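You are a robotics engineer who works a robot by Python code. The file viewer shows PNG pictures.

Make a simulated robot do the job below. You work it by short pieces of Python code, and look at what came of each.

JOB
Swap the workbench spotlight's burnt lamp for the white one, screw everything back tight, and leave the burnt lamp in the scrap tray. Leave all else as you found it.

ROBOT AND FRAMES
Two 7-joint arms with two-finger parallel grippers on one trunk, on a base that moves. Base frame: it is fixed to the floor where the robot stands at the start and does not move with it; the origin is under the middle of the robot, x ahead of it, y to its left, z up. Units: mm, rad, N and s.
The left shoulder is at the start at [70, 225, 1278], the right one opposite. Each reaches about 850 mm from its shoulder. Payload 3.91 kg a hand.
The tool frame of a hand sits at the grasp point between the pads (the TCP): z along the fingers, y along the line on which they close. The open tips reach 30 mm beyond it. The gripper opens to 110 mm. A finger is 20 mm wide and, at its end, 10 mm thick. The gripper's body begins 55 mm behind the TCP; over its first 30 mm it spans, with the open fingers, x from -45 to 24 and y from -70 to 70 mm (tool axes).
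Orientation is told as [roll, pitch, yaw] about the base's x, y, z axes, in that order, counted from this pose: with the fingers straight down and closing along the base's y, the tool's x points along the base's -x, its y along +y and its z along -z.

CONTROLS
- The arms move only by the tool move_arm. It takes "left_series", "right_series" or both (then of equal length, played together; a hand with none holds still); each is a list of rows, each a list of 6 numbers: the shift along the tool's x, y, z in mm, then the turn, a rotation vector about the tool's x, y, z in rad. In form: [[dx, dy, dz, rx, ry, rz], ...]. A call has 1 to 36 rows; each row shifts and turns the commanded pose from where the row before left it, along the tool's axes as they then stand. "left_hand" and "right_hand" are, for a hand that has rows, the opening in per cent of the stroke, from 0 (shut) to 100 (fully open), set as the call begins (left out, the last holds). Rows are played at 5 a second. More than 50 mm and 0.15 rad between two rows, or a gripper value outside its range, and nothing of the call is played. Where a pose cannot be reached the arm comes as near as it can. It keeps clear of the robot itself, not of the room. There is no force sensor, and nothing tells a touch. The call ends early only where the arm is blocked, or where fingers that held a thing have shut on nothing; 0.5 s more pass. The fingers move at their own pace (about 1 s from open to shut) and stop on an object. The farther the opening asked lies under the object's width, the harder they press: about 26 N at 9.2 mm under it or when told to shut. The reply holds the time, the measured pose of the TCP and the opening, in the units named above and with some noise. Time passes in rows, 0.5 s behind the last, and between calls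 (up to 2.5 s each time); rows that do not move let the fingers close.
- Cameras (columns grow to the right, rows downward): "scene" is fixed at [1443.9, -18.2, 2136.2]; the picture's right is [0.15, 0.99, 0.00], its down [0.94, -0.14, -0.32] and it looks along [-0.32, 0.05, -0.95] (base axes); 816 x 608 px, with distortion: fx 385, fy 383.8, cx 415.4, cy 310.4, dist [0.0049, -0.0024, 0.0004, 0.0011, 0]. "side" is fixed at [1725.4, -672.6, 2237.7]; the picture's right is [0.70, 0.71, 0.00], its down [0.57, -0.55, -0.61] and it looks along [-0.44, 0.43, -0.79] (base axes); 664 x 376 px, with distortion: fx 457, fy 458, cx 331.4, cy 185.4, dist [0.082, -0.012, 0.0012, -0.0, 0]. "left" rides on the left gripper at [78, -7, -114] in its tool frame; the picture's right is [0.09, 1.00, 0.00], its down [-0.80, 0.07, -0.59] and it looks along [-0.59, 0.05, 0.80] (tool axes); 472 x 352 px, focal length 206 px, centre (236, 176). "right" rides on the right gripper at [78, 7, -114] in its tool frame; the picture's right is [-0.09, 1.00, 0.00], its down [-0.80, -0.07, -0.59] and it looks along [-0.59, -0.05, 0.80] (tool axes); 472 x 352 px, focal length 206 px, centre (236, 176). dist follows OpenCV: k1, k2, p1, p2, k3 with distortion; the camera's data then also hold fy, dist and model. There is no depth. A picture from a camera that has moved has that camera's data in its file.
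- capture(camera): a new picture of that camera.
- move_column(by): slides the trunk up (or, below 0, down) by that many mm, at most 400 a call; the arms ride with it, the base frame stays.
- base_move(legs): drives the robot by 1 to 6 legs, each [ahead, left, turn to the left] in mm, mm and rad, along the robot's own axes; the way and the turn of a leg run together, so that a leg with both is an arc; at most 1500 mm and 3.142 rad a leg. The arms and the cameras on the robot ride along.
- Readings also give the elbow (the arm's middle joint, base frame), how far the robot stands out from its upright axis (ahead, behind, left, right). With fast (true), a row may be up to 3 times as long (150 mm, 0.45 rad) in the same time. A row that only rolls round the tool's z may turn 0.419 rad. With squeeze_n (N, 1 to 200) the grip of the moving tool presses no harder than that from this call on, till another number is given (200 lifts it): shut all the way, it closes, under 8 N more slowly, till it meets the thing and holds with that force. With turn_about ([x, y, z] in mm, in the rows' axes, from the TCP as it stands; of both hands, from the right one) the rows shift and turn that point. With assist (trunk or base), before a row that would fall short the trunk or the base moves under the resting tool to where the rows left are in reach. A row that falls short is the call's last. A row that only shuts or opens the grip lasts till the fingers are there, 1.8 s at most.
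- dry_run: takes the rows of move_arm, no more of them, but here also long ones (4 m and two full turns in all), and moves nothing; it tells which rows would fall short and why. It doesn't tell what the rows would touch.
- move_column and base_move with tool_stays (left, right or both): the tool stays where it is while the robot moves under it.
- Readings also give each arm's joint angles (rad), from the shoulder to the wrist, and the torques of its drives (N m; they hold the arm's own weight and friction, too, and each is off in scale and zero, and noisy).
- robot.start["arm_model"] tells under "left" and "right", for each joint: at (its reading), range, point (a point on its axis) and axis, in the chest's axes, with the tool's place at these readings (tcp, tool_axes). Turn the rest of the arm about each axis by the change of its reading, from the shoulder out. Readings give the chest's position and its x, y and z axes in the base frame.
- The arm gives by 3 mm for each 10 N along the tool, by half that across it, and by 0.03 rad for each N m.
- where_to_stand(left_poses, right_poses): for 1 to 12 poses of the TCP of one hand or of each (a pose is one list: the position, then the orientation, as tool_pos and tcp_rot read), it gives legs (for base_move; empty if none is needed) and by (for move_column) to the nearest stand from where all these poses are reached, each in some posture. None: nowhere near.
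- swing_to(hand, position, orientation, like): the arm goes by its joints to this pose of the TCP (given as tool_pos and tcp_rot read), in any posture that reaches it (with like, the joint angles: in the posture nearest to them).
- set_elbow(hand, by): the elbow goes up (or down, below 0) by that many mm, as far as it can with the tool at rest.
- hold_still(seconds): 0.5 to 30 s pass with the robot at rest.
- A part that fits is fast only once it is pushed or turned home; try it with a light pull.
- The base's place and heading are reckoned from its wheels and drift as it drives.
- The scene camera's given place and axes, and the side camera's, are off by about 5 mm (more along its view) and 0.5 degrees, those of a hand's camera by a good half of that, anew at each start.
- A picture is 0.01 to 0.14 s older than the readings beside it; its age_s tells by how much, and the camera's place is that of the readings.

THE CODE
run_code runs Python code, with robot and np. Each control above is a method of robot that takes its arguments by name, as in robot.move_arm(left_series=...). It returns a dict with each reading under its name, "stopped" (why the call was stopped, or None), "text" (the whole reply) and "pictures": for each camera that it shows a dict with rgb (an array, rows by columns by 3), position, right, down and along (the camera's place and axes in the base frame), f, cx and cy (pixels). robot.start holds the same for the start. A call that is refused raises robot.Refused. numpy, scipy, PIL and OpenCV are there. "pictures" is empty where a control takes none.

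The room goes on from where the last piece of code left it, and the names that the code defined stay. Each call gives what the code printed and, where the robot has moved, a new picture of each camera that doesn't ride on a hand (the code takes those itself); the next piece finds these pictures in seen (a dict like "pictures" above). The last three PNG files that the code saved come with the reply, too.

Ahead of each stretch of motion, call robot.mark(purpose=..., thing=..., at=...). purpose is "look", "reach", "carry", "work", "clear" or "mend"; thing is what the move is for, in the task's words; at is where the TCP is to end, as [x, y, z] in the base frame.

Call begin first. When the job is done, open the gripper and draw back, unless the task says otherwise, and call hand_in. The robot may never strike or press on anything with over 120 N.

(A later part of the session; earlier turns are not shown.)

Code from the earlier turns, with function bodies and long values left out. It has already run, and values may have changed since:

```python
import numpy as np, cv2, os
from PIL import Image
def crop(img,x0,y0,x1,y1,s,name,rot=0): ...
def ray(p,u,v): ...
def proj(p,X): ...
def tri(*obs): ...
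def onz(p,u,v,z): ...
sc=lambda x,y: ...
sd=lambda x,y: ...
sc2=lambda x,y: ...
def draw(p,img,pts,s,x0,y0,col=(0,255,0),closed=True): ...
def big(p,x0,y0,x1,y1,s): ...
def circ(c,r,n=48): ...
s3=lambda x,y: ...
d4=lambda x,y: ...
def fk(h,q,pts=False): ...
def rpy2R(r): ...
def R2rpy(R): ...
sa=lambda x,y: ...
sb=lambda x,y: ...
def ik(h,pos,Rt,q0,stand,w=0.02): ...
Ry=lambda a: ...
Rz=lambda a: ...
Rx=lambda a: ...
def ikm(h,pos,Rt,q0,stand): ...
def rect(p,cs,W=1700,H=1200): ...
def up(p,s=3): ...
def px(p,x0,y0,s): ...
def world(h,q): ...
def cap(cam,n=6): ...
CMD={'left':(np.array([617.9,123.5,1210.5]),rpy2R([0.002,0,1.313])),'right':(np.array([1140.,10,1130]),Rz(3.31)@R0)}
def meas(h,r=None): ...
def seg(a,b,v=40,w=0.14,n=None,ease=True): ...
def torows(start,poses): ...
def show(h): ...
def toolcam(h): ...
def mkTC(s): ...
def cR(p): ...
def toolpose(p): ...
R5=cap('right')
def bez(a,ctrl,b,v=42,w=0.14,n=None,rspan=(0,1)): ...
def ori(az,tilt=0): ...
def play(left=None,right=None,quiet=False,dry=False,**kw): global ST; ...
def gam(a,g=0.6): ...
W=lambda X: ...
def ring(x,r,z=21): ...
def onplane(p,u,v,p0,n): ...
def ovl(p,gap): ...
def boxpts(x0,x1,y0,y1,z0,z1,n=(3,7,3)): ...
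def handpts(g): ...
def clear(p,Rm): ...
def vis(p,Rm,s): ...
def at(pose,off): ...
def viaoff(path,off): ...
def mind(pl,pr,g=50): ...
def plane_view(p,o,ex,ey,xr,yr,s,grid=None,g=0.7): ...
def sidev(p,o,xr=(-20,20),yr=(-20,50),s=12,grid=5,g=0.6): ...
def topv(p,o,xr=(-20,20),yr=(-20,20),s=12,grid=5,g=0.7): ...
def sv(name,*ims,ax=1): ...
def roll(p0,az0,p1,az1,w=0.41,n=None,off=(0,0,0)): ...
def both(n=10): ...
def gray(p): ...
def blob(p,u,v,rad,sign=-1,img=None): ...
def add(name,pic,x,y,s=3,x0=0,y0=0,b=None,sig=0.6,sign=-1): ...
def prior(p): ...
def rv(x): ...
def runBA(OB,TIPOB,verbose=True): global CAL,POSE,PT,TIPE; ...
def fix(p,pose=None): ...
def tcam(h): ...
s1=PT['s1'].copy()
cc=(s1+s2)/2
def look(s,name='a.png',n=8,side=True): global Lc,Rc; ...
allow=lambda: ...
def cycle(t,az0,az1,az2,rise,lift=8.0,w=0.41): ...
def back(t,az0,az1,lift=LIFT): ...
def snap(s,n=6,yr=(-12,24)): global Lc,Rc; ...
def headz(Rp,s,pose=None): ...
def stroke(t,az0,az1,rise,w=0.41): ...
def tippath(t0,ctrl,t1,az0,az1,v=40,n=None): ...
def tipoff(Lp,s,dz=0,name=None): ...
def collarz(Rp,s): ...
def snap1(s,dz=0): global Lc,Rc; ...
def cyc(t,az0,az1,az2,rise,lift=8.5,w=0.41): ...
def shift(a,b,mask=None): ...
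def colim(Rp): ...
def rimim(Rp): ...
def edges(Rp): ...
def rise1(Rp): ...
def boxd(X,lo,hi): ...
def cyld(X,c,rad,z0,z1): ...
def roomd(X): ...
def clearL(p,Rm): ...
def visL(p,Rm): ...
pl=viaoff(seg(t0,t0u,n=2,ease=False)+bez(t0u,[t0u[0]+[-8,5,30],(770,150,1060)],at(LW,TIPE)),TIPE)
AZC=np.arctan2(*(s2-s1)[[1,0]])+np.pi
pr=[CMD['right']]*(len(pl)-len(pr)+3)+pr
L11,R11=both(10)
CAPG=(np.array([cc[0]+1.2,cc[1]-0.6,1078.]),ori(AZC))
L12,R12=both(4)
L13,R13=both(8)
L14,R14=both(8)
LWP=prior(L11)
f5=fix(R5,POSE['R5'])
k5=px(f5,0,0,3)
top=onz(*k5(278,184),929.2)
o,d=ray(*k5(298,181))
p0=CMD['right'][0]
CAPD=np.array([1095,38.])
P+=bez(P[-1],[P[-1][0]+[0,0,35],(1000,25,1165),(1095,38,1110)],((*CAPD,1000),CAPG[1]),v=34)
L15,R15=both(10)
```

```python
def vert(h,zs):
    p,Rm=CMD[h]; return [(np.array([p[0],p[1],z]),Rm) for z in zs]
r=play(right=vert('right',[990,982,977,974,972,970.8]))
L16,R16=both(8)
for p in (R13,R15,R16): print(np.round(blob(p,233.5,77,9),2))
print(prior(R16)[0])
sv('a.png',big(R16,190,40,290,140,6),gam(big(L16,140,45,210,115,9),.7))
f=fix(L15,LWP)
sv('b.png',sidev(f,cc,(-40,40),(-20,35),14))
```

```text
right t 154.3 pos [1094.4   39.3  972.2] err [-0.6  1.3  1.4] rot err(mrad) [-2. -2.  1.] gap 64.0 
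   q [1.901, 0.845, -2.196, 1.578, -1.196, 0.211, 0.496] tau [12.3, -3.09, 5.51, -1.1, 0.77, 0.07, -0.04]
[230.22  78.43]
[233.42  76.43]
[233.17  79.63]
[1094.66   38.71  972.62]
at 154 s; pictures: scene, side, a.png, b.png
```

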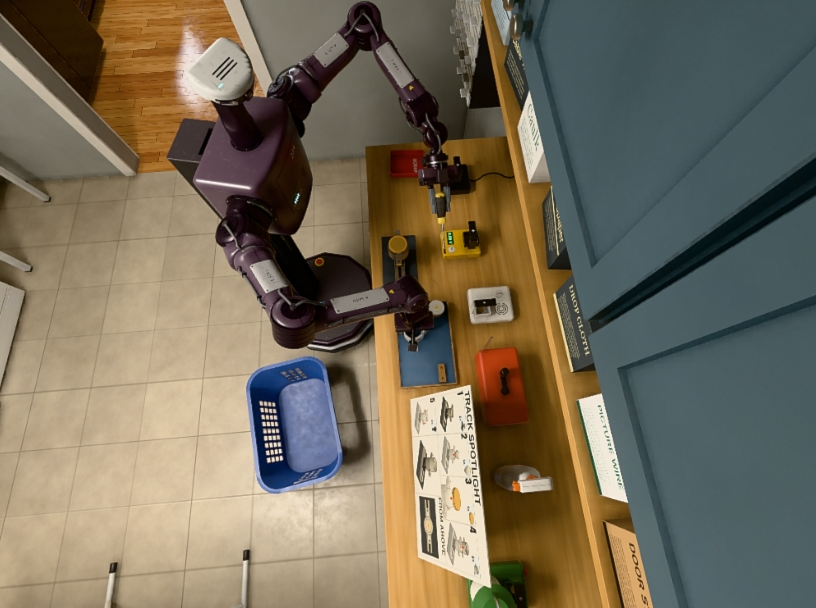

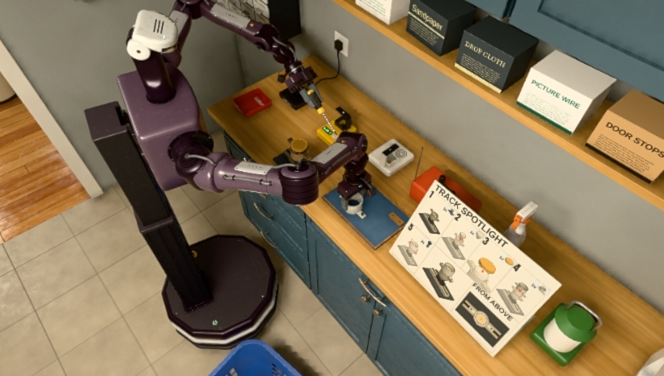

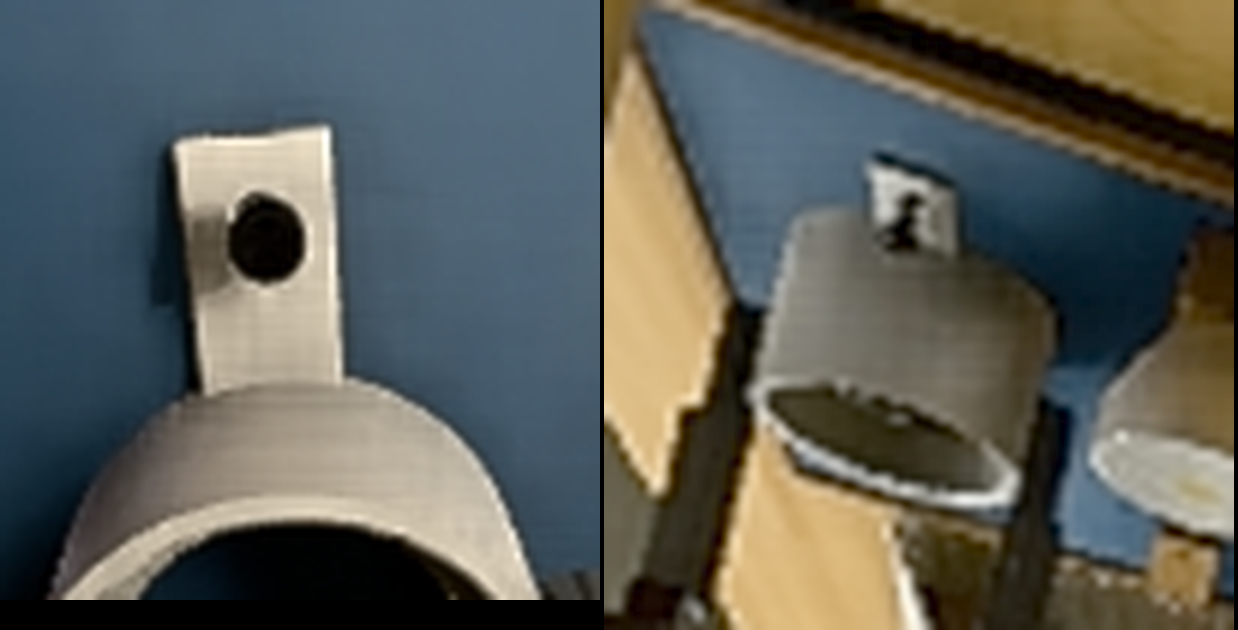

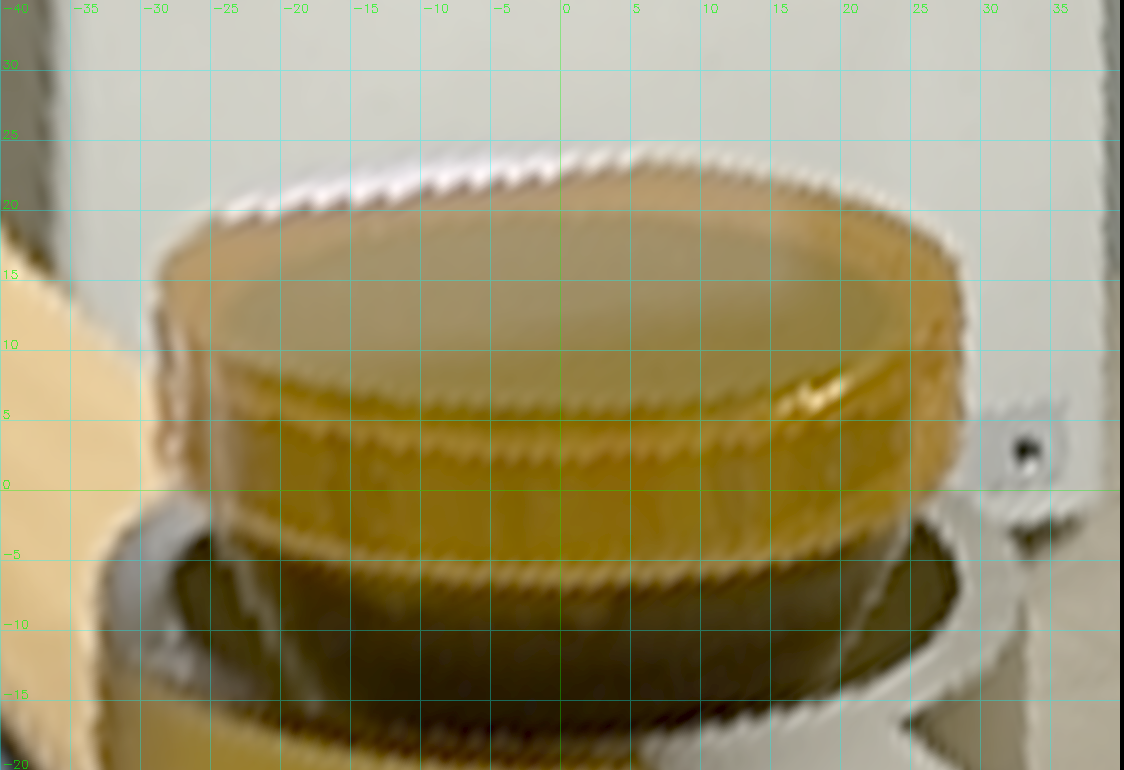

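```python
CAPSET=CMD['right']; CAPSETm=prior(R16)
robot.mark(purpose='clear',thing='spotlight cap',at=[1095,38,1010])
r=play(right=[CAPSET]*3+vert('right',[980,995,1012]),right_hand=72)
L17,R17=both(6)
robot.mark(purpose='reach',thing='amber filter',at=[832,16,1070])
P=bez(CMD['right'],[(1090,38,1110),(900,18,1160),(833,15.5,1135)],((833,15.5,1095),CAPG[1]))
print([(p[0]-[0,0,30]).round().tolist() for p in P])
r=play(right=P)
L18,R18=both(10)
print(prior(R18)[0])
sv('a.png',big(R17,170,30,310,190,5),gam(big(L18,140,45,210,115,9),.7))
sv('b.png',topv(fix(R18),[cc[0],cc[1],1049],(-40,70),(-40,40),8),sidev(fix(L18,LWP),cc,(-55,55),(-20,50),8))
```

```text
right t 156.4 pos [1094.6   35.5 1012.4] err [-0.4 -2.5  0.4] rot err(mrad) [-2. -2.  1.] gap 78.8 
   q [1.979, 0.867, -2.162, 1.613, -1.286, 0.244, 0.492] tau [16.94, -2.41, 7.23, -1.49, -0.17, 0.09, 0.01]
[[1091.0, 38.0, 1003.0], [1076.0, 36.0, 1028.0], [1051.0, 34.0, 1052.0], [1018.0, 31.0, 1072.0], [980.0, 27.0, 1088.0], [940.0, 24.0, 1098.0], [901.0, 20.0, 1101.0], [866.0, 18.0, 1098.0], [841.0, 16.0, 1084.0], [833.0, 16.0, 1065.0]]
right t 159.3 pos [ 833.1   14.  1095.1] err [ 0.1 -1.5  0.1] rot err(mrad) [0. 0. 1.] gap 78.8 
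   q [2.208, 0.391, -2.019, 1.944, -1.183, 0.473, 1.304] tau [14.75, 1.18, 6.19, -2.94, -0.1, -0.03, 0.0]
[ 833.     13.34 1095.  ]
at 159 s; pictures: scene, side, a.png, b.png
```

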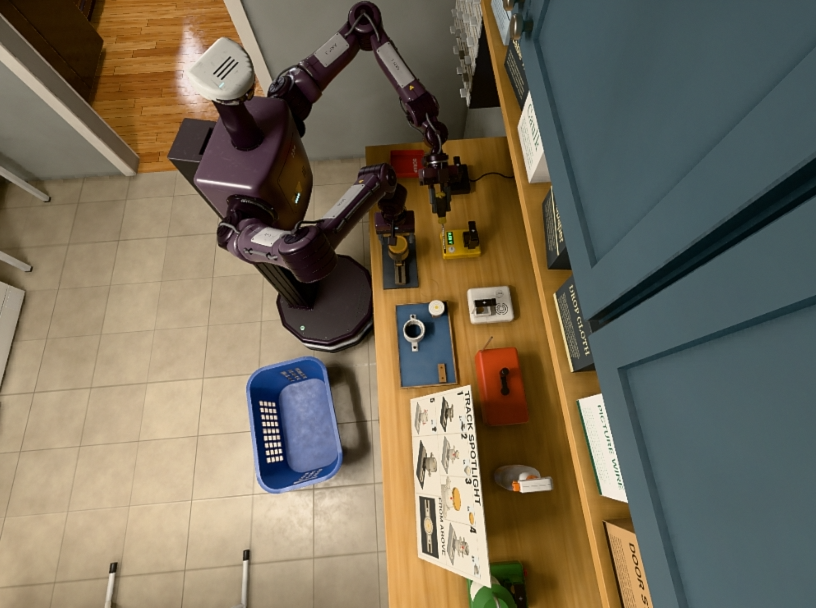

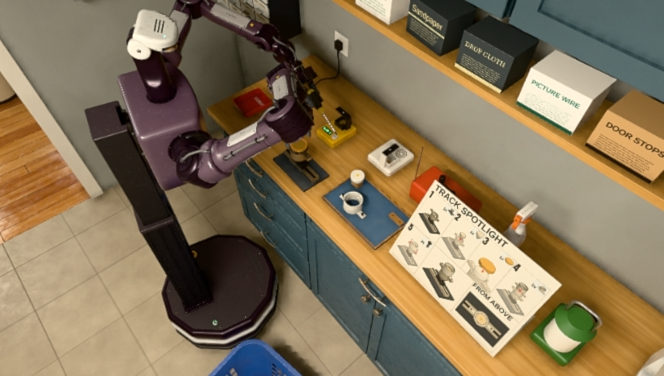

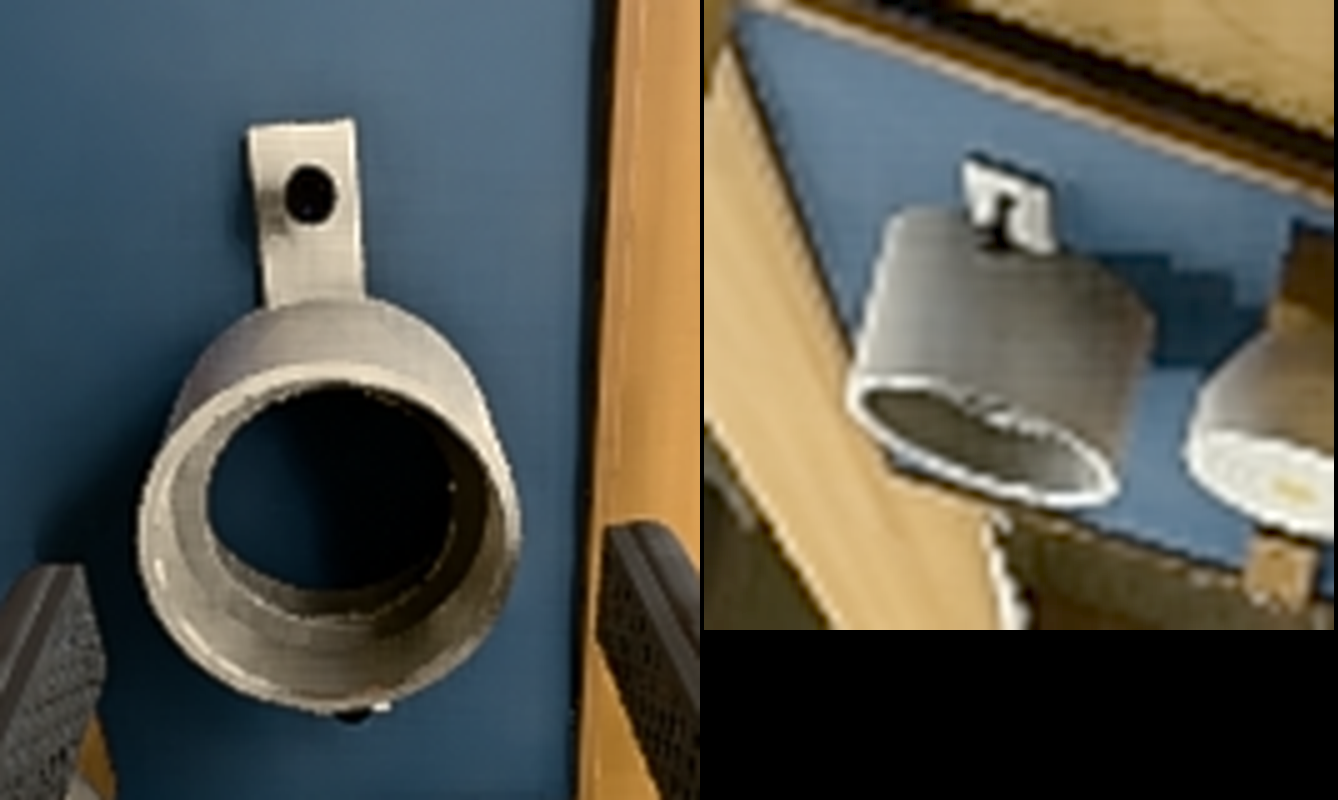

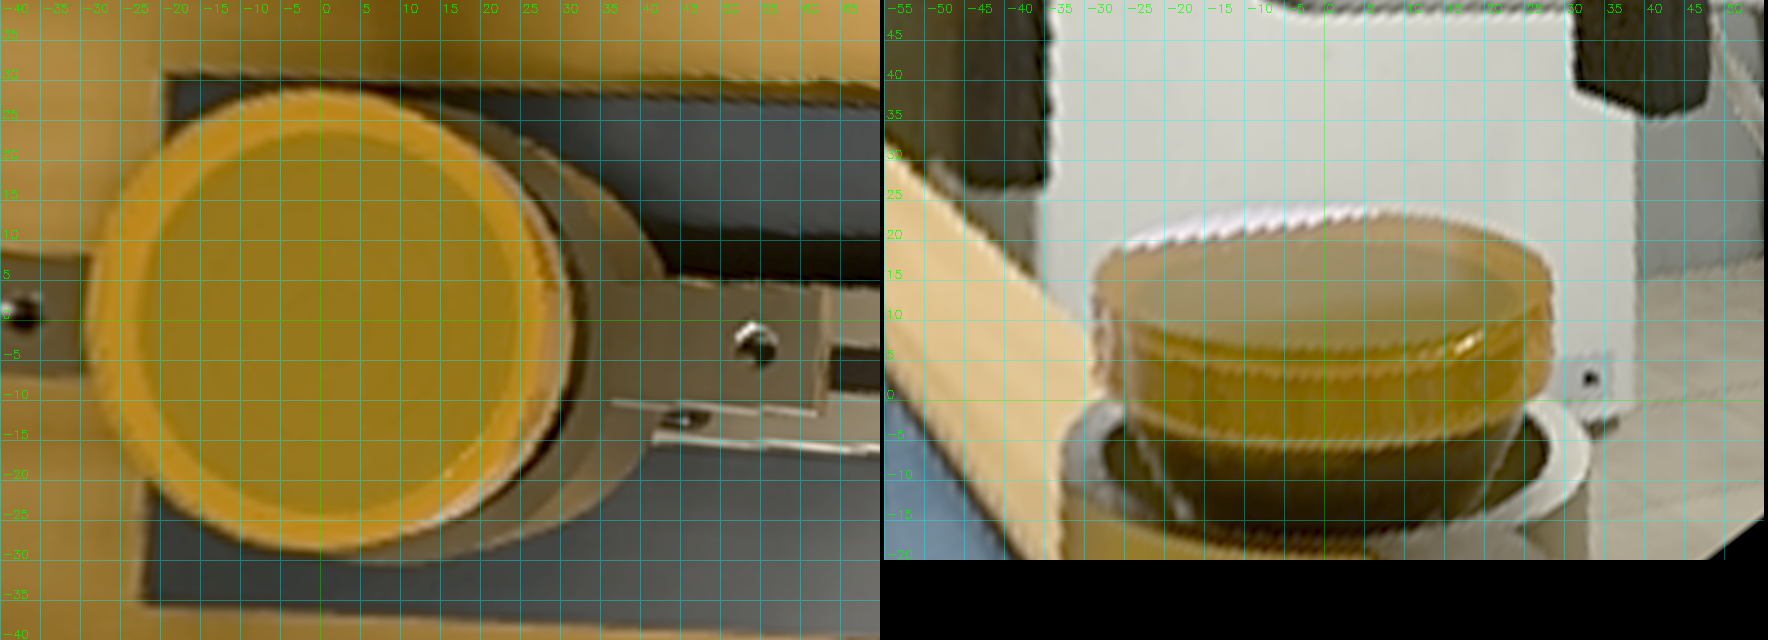

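```python
FG=(np.array([832.3,16.6,1070.]),CAPG[1])
r=play(right=seg(CMD['right'],FG,n=3))
L19,R19=both(4)
r=play(right=[FG],right_hand=0,squeeze_n=18)
L20,R20=both(8); print(prior(R19)[0],prior(R20)[0])
robot.mark(purpose='carry',thing='amber filter',at=[1135,115,955])
r=play(right=vert('right',[1072,1075,1078,1082,1086]))
L21,R21=both(8); print(prior(R21)[0])
sv('a.png',*[sidev(fix(p,LWP),cc,(-50,50),(-25,45),9) for p in(L20,L21)])
sv('b.png',*[big(p,160,40,320,210,5) for p in(R20,R21)])
```

```text
right t 160.4 pos [ 833.9   16.3 1068.9] err [ 1.6 -0.3 -1.1] rot err(mrad) [-2.  0.  1.] gap 78.8 
   q [2.152, 0.377, -2.044, 1.934, -1.155, 0.414, 1.307] tau [15.89, 1.31, 6.02, -3.32, -0.06, 0.03, -0.01]
right t 161.5 pos [ 832.6   16.9 1069.9] err [ 0.3  0.3 -0.1] rot err(mrad) [-6. -1. -0.] gap 56.4 
   q [2.152, 0.375, -2.046, 1.929, -1.159, 0.421, 1.3] tau [15.57, 0.72, 6.08, -3.34, -0.14, -0.04, 0.02]
[ 833.3    16.7  1068.81] [ 833.19   16.73 1069.88]
right t 162.9 pos [ 831.5   17.6 1085.3] err [-0.8  1.  -0.7] rot err(mrad) [ 3. -3.  1.] gap 56.3 
   q [2.178, 0.38, -2.023, 1.932, -1.18, 0.445, 1.302] tau [15.43, 1.15, 6.07, -3.02, -0.17, 0.13, 0.04]
[ 832.07   17.18 1084.55]
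at 163 s; pictures: scene, side, a.png, b.png
```

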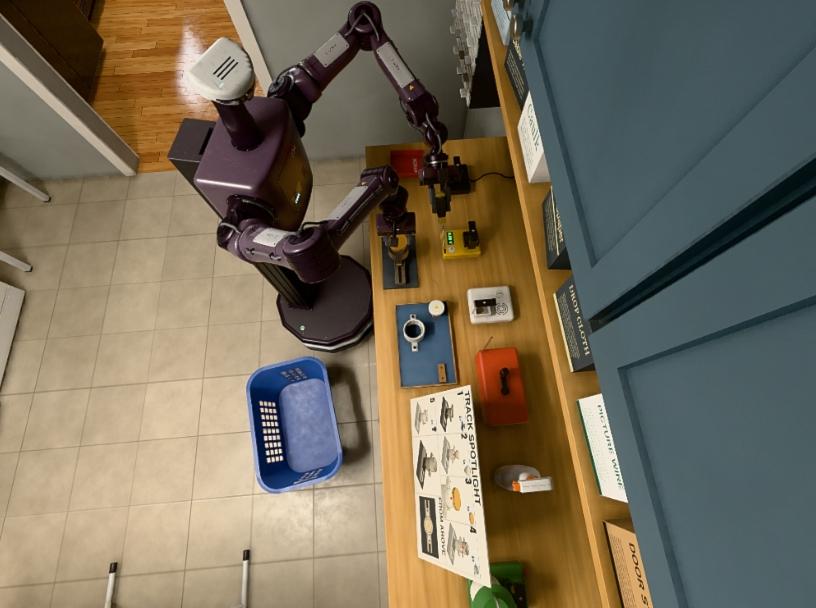

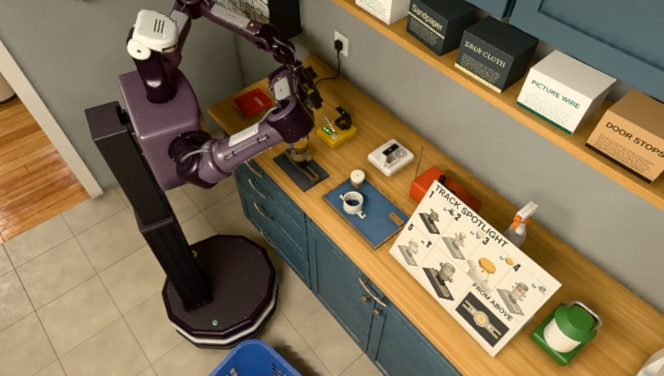

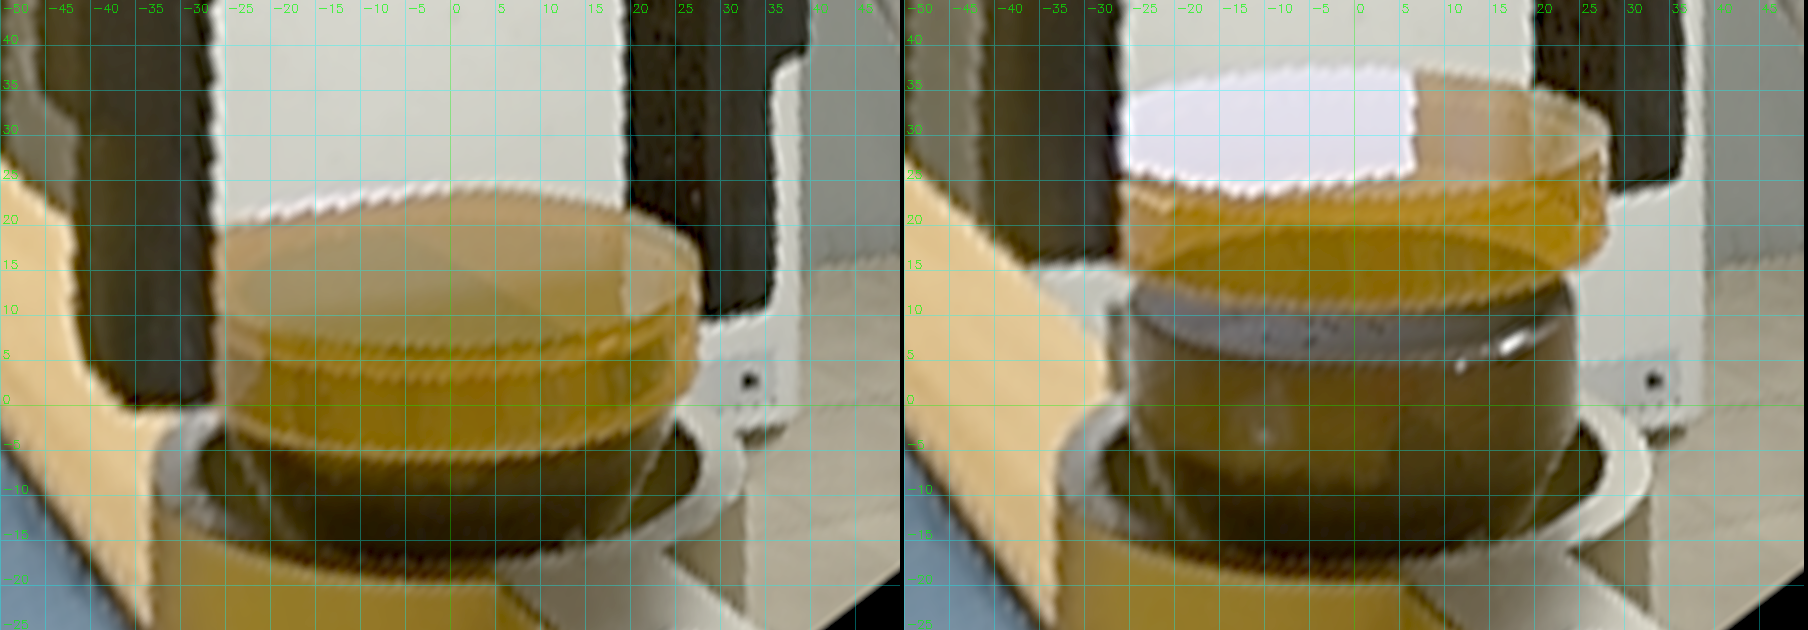

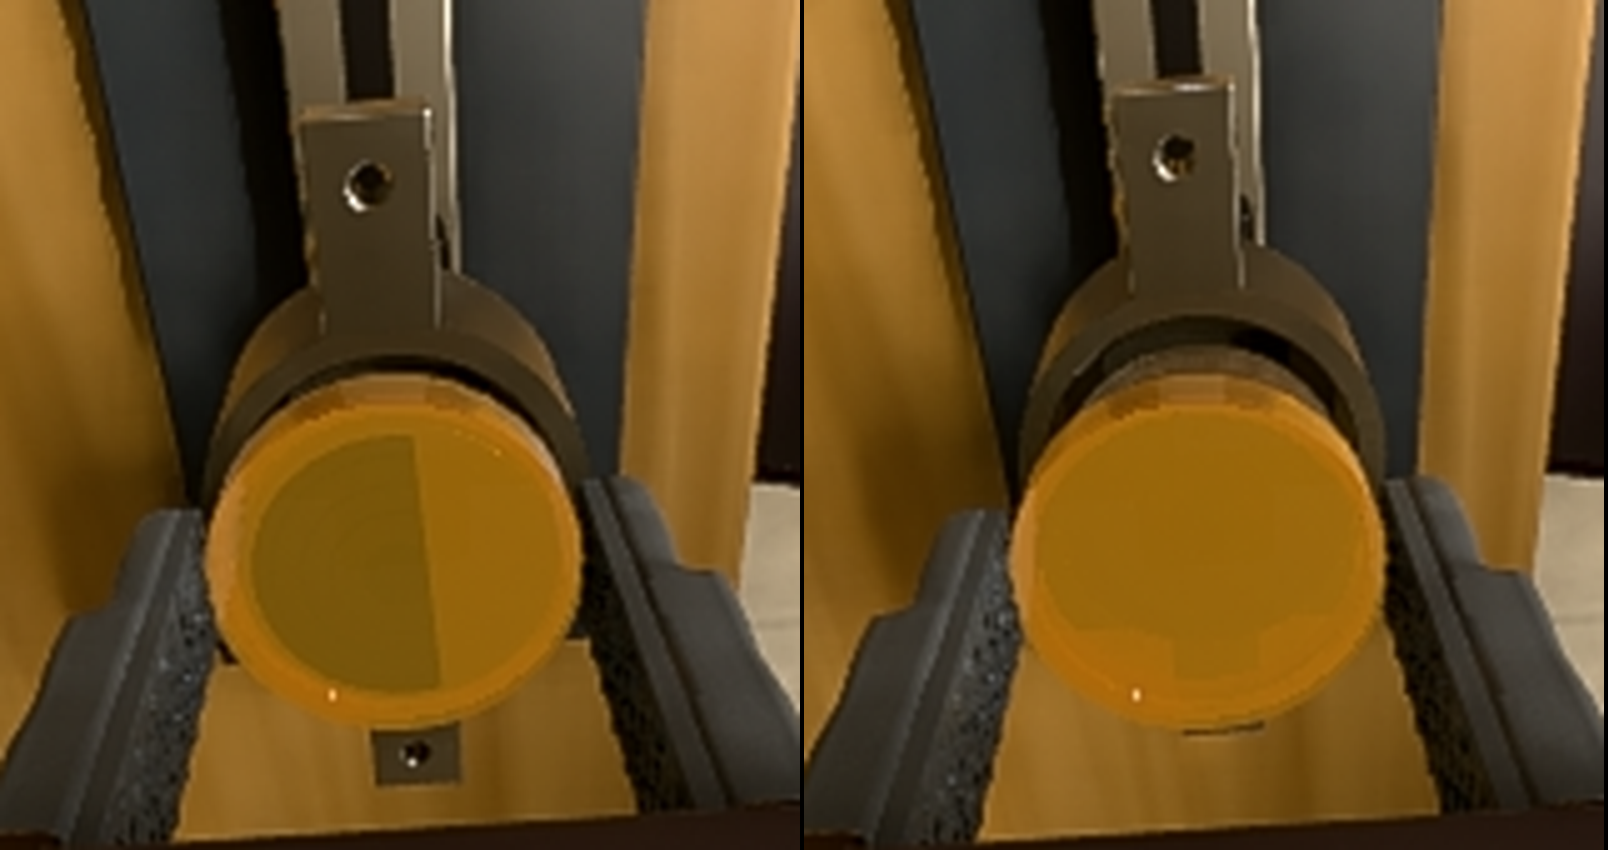

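```python
k=px(fix(R15),0,0,3)
print([onz(*k(*xy),926).round() for xy in[(180,0),(415,520),(895,0),(872,550)]])
FD=np.array([1160,108.])
P=bez(CMD['right'],[(835,17,1125),(1050,70,1110),(1160,108,1060)],((*FD,966),CAPG[1]))
print([(p[0]-[0,0,32]).round().tolist() for p in P])
P+=[(np.array([*FD,z]),CAPG[1]) for z in(959,956,954.4)]
r=play(right=P)
L22,R22=both(8); print(prior(R22)[0])
sv('a.png',big(R22,120,0,360,215,4),gam(big(L22,140,55,220,135,9),.7))
```

```text
[array([1204.,  149.,  926.]), array([1054.,  156.,  926.]), array([1182.,  -16.,  926.]), array([1017.,  -15.,  926.])]
[[845.0, 20.0, 1067.0], [869.0, 26.0, 1072.0], [898.0, 33.0, 1074.0], [931.0, 42.0, 1073.0], [967.0, 52.0, 1069.0], [1004.0, 62.0, 1062.0], [1040.0, 72.0, 1052.0], [1075.0, 82.0, 1039.0], [1107.0, 91.0, 1022.0], [1132.0, 99.0, 1001.0], [1150.0, 105.0, 977.0], [1158.0, 107.0, 953.0], [1160.0, 108.0, 934.0]]
right t 167.2 pos [1159.6  108.9  956.1] err [-0.4  0.9  1.7] rot err(mrad) [ 2. -3.  2.] gap 56.3 
   q [1.765, 0.632, -2.218, 1.056, -1.164, 0.387, 0.244] tau [20.79, -0.7, 5.37, -2.55, -0.12, 0.0, 0.07]
[1159.87  108.25  956.15]
at 167 s; pictures: scene, side, a.png
```

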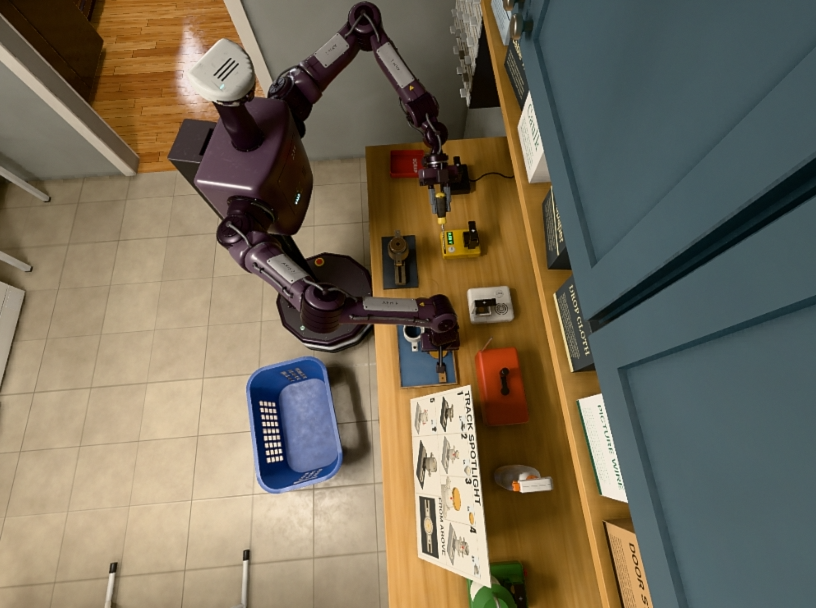

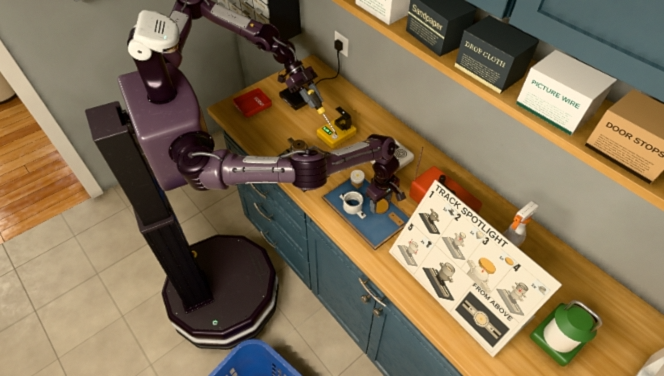

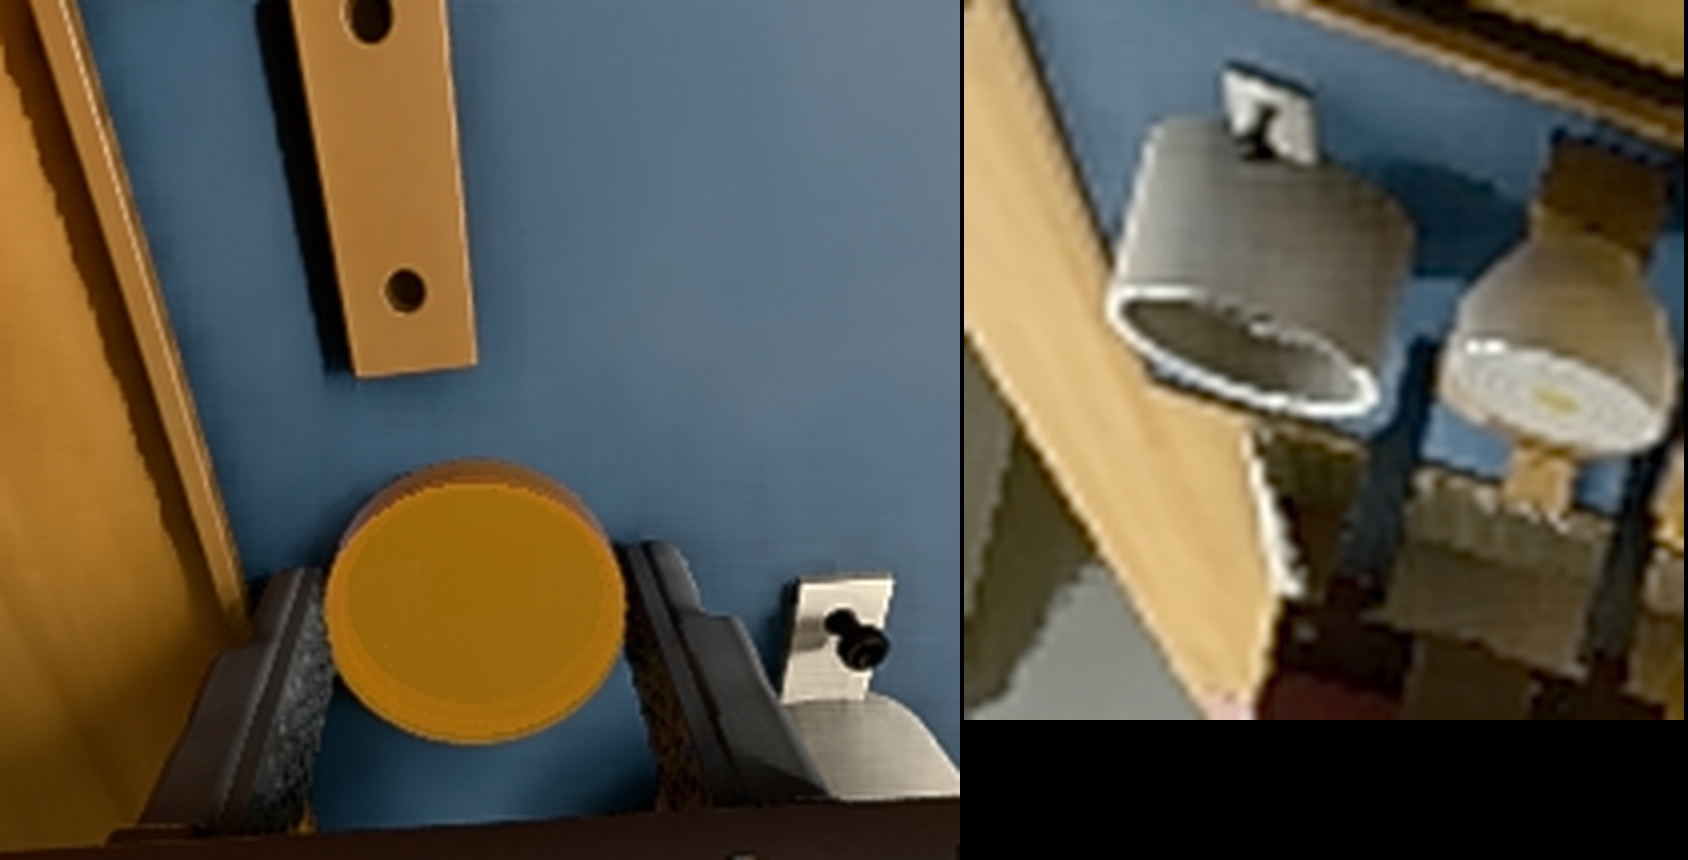

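```python
FD=np.array([1160,101.])
r=play(right=[(np.array([1160,103,954.8]),CAPG[1]),(np.array([*FD,954.2]),CAPG[1]),(np.array([*FD,952.6]),CAPG[1])])
L23,R23=both(4); FSET=CMD['right']; FSETm=prior(R23); print(FSETm[0])
robot.mark(purpose='clear',thing='amber filter',at=[1160,101,985])
r=play(right=[FSET]*3+vert('right',[962,975,992]),right_hand=61)
L24,R24=both(6)
robot.mark(purpose='reach',thing='burnt lamp',at=[832,16,1063])
P=bez(CMD['right'],[(1155,100,1080),(900,30,1150),(832.3,16.3,1130)],((832.3,16.3,1090),CAPG[1]))
print([(p[0]-[0,0,30]).round().tolist() for p in P])
r=play(right=P)
L25,R25=both(10); print(prior(R25)[0])
sv('a.png',big(R24,120,0,360,215,3))
sv('b.png',topv(fix(R25),[cc[0],cc[1],1046.3],(-40,70),(-40,40),8),sidev(fix(L25,LWP),cc,(-55,55),(-20,50),8))
```

```text
right t 168.3 pos [1159.1  101.6  955.9] err [-0.9  0.6  3.3] rot err(mrad) [ 1. -2. -0.] gap 56.3 
   q [1.768, 0.656, -2.213, 1.091, -1.162, 0.368, 0.253] tau [18.64, -0.67, 5.28, -2.39, -0.13, -0.01, 0.1]
[1159.56  101.96  954.74]
right t 170.3 pos [1161.4   99.   992.5] err [ 1.4 -2.   0.5] rot err(mrad) [ 1. -2. -0.] gap 67.1 
   q [1.848, 0.682, -2.201, 1.126, -1.241, 0.382, 0.232] tau [19.38, -2.29, 5.23, -3.14, -0.1, 0.15, 0.03]
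[[1154.0, 100.0, 982.0], [1138.0, 95.0, 1003.0], [1113.0, 88.0, 1023.0], [1082.0, 80.0, 1042.0], [1047.0, 71.0, 1058.0], [1009.0, 61.0, 1071.0], [970.0, 51.0, 1081.0], [932.0, 41.0, 1088.0], [896.0, 32.0, 1091.0], [864.0, 24.0, 1089.0], [840.0, 18.0, 1078.0], [832.0, 16.0, 1060.0]]
right t 173.8 pos [ 832.3   15.2 1090.5] err [ 0.  -1.1  0.5] rot err(mrad) [-1. -4. -0.] gap 67.1 
   q [2.162, 0.396, -1.986, 1.929, -1.222, 0.443, 1.286] tau [14.45, 0.96, 6.19, -3.59, -0.09, -0.01, 0.01]
[ 833.03   15.46 1090.45]
at 174 s; pictures: scene, side, a.png, b.png
```

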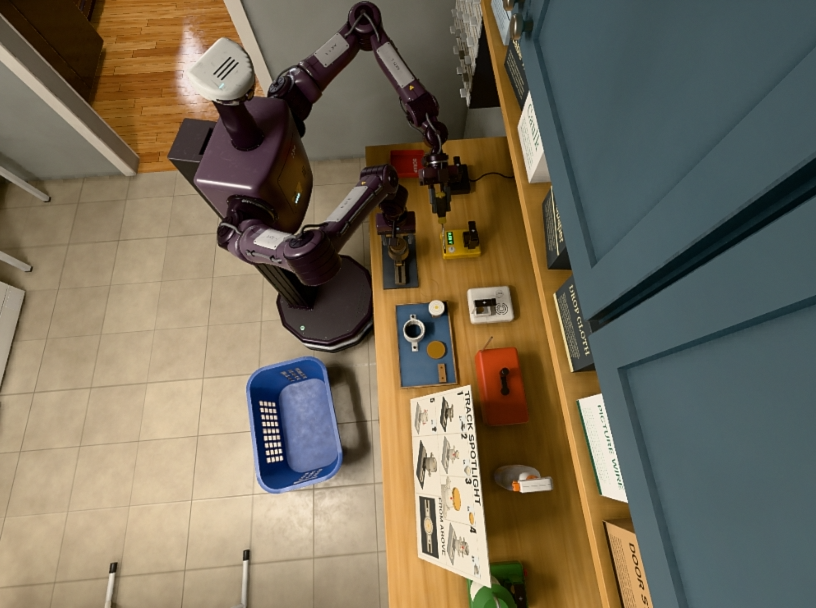

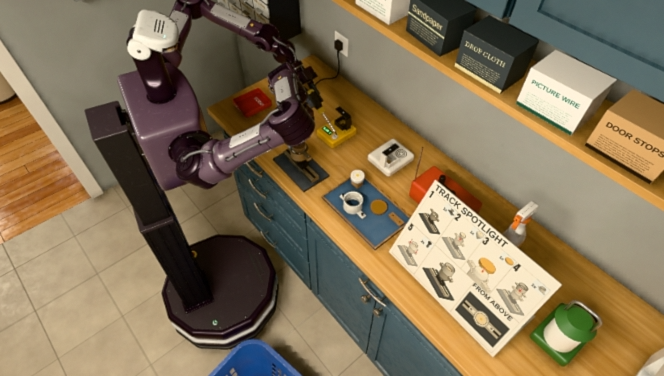

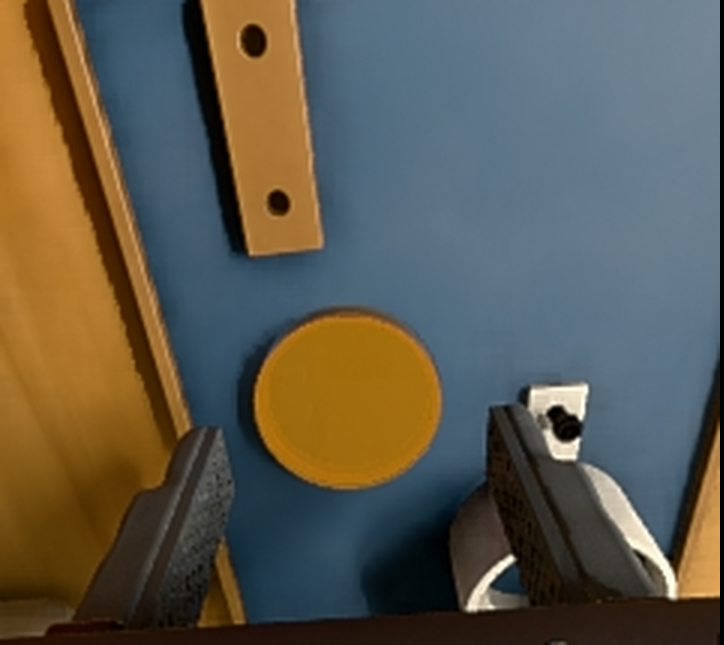

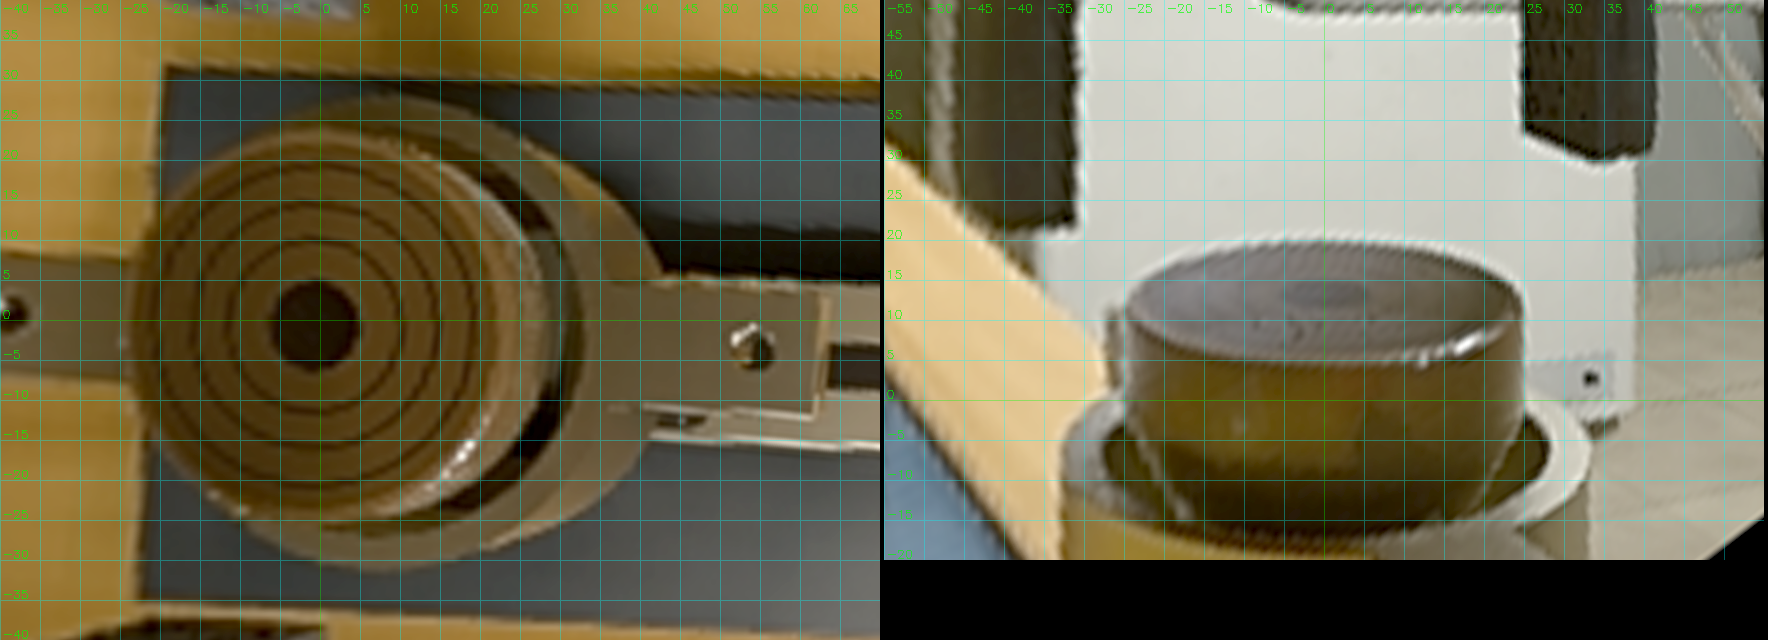

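```python
LG=(np.array([831.8,16.0,1063.3]),CAPG[1])
r=play(right=seg(CMD['right'],LG,n=3))
r=play(right=[LG],right_hand=0,squeeze_n=22)
L26,R26=both(8); print(prior(R26)[0])
robot.mark(purpose='work',thing='burnt lamp',at=[832,16,1075])
r=play(right=vert('right',[1065,1067,1069,1071,1073]))
L27,R27=both(8); print(prior(R27)[0])
sv('a.png',*[sidev(fix(p,LWP),cc,(-50,50),(-25,45),8) for p in(L26,L27)])
sv('b.png',*[big(p,160,40,320,210,4) for p in(R26,R27)])
```

```text
right t 174.7 pos [ 830.7   16.7 1064.3] err [-1.1  0.7  1. ] rot err(mrad) [-1. -4. -0.] gap 67.1 
   q [2.108, 0.386, -2.007, 1.93, -1.192, 0.38, 1.3] tau [16.02, 1.32, 6.81, -2.14, -0.02, -0.06, 0.03]
right t 176.1 pos [ 830.7   17.  1064.2] err [-1.1  1.   0.9] rot err(mrad) [-1. -2. -0.] gap 48.7 
   q [2.107, 0.386, -2.007, 1.93, -1.192, 0.38, 1.3] tau [16.07, 0.34, 7.06, -1.57, 0.2, 0.4, 0.08]
[ 831.47   16.69 1063.88]
right t 177.4 pos [ 832.7   15.7 1072.2] err [ 0.9 -0.3 -0.8] rot err(mrad) [-5.  0. -0.] gap 48.7 
   q [2.119, 0.391, -1.998, 1.923, -1.204, 0.403, 1.29] tau [16.17, 1.26, 6.33, -2.82, -0.12, -0.18, -0.01]
[ 832.31   15.89 1071.18]
at 177 s; pictures: scene, side, a.png, b.png
```

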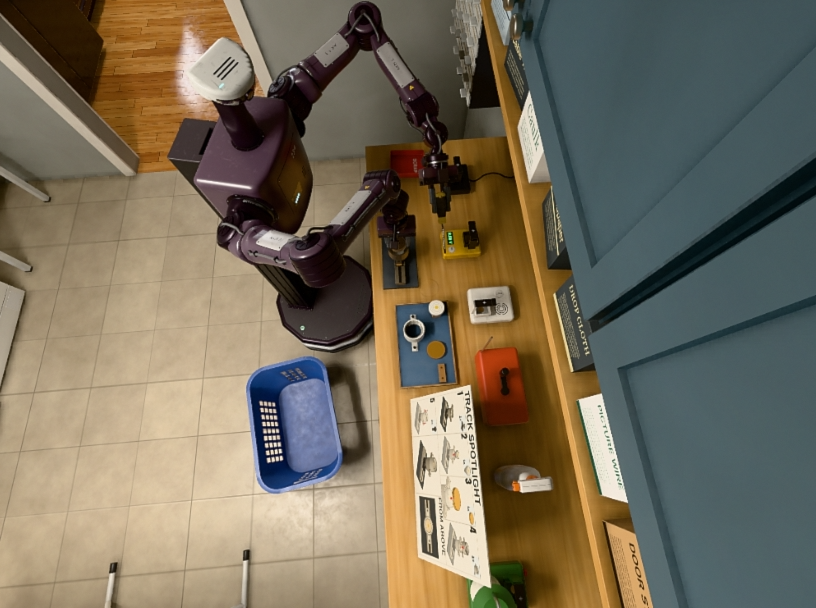

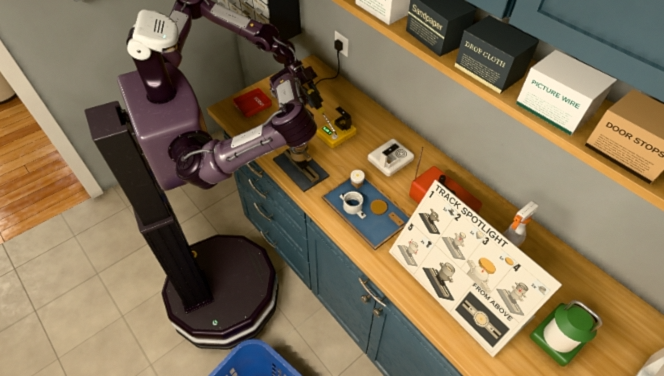

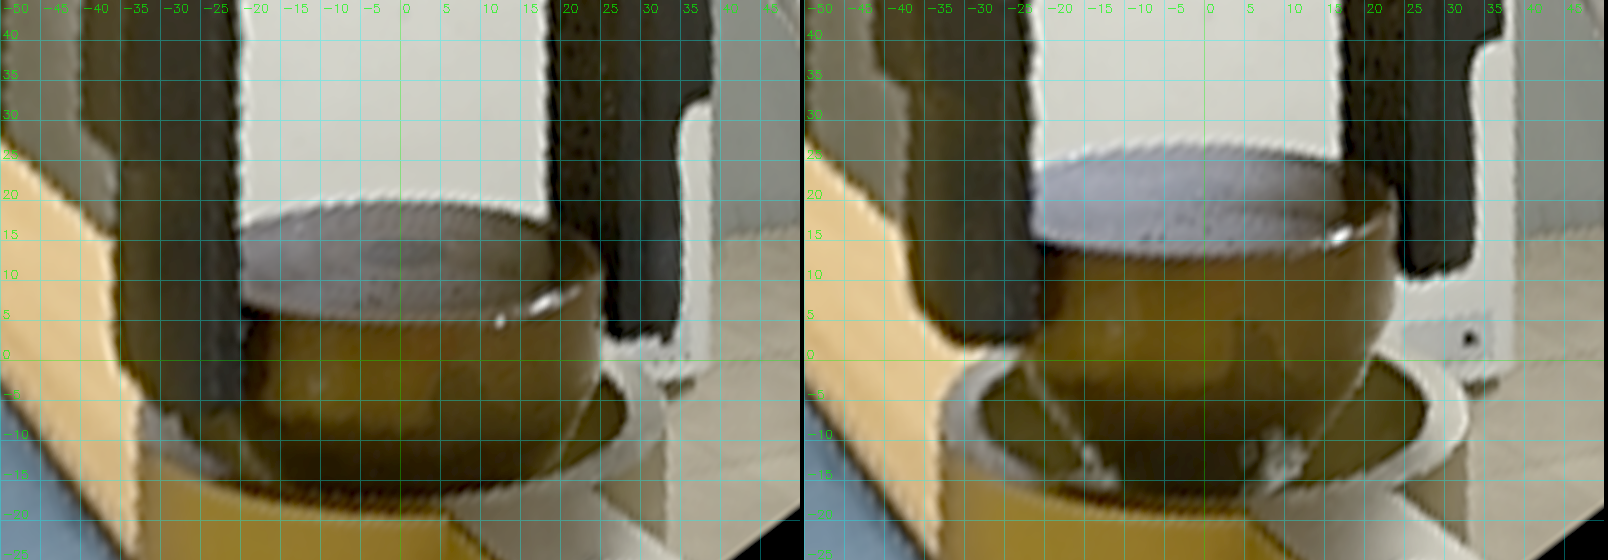

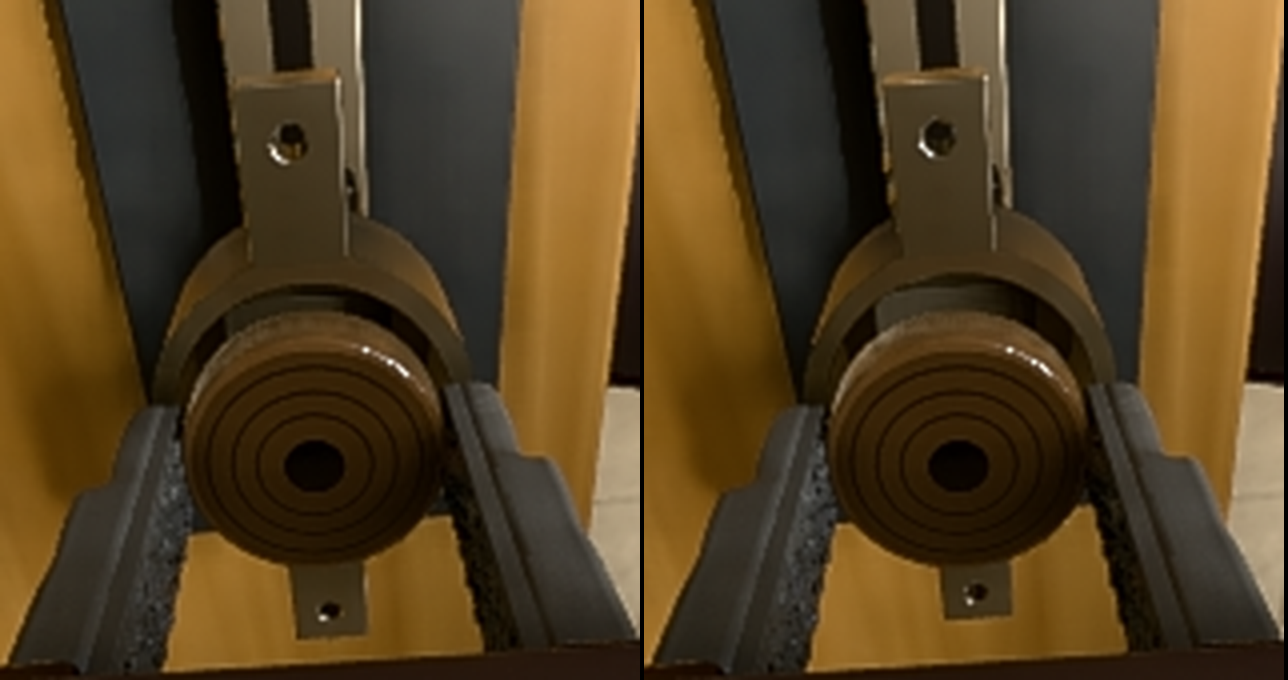

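```python
robot.mark(purpose='carry',thing='burnt lamp',at=[455,80,990])
r=play(right=vert('right',[1080,1095,1115,1130]))
L28,R28=both(14); print(prior(R28)[0])
sv('a.png',sidev(fix(L28,LWP),cc,(-40,40),(-10,85),11,g=.5),gam(big(R28,190,50,290,170,9),.55))
```

```text
right t 179.4 pos [ 831.2   17.6 1130.7] err [-0.6  1.6  0.7] rot err(mrad) [-3.  0. -0.] gap 48.7 
   q [2.285, 0.382, -2.004, 1.913, -1.215, 0.569, 1.278] tau [15.11, 1.03, 6.47, -3.65, -0.18, 0.04, 0.11]
[ 831.89   17.21 1130.52]
at 179 s; pictures: scene, side, a.png
```

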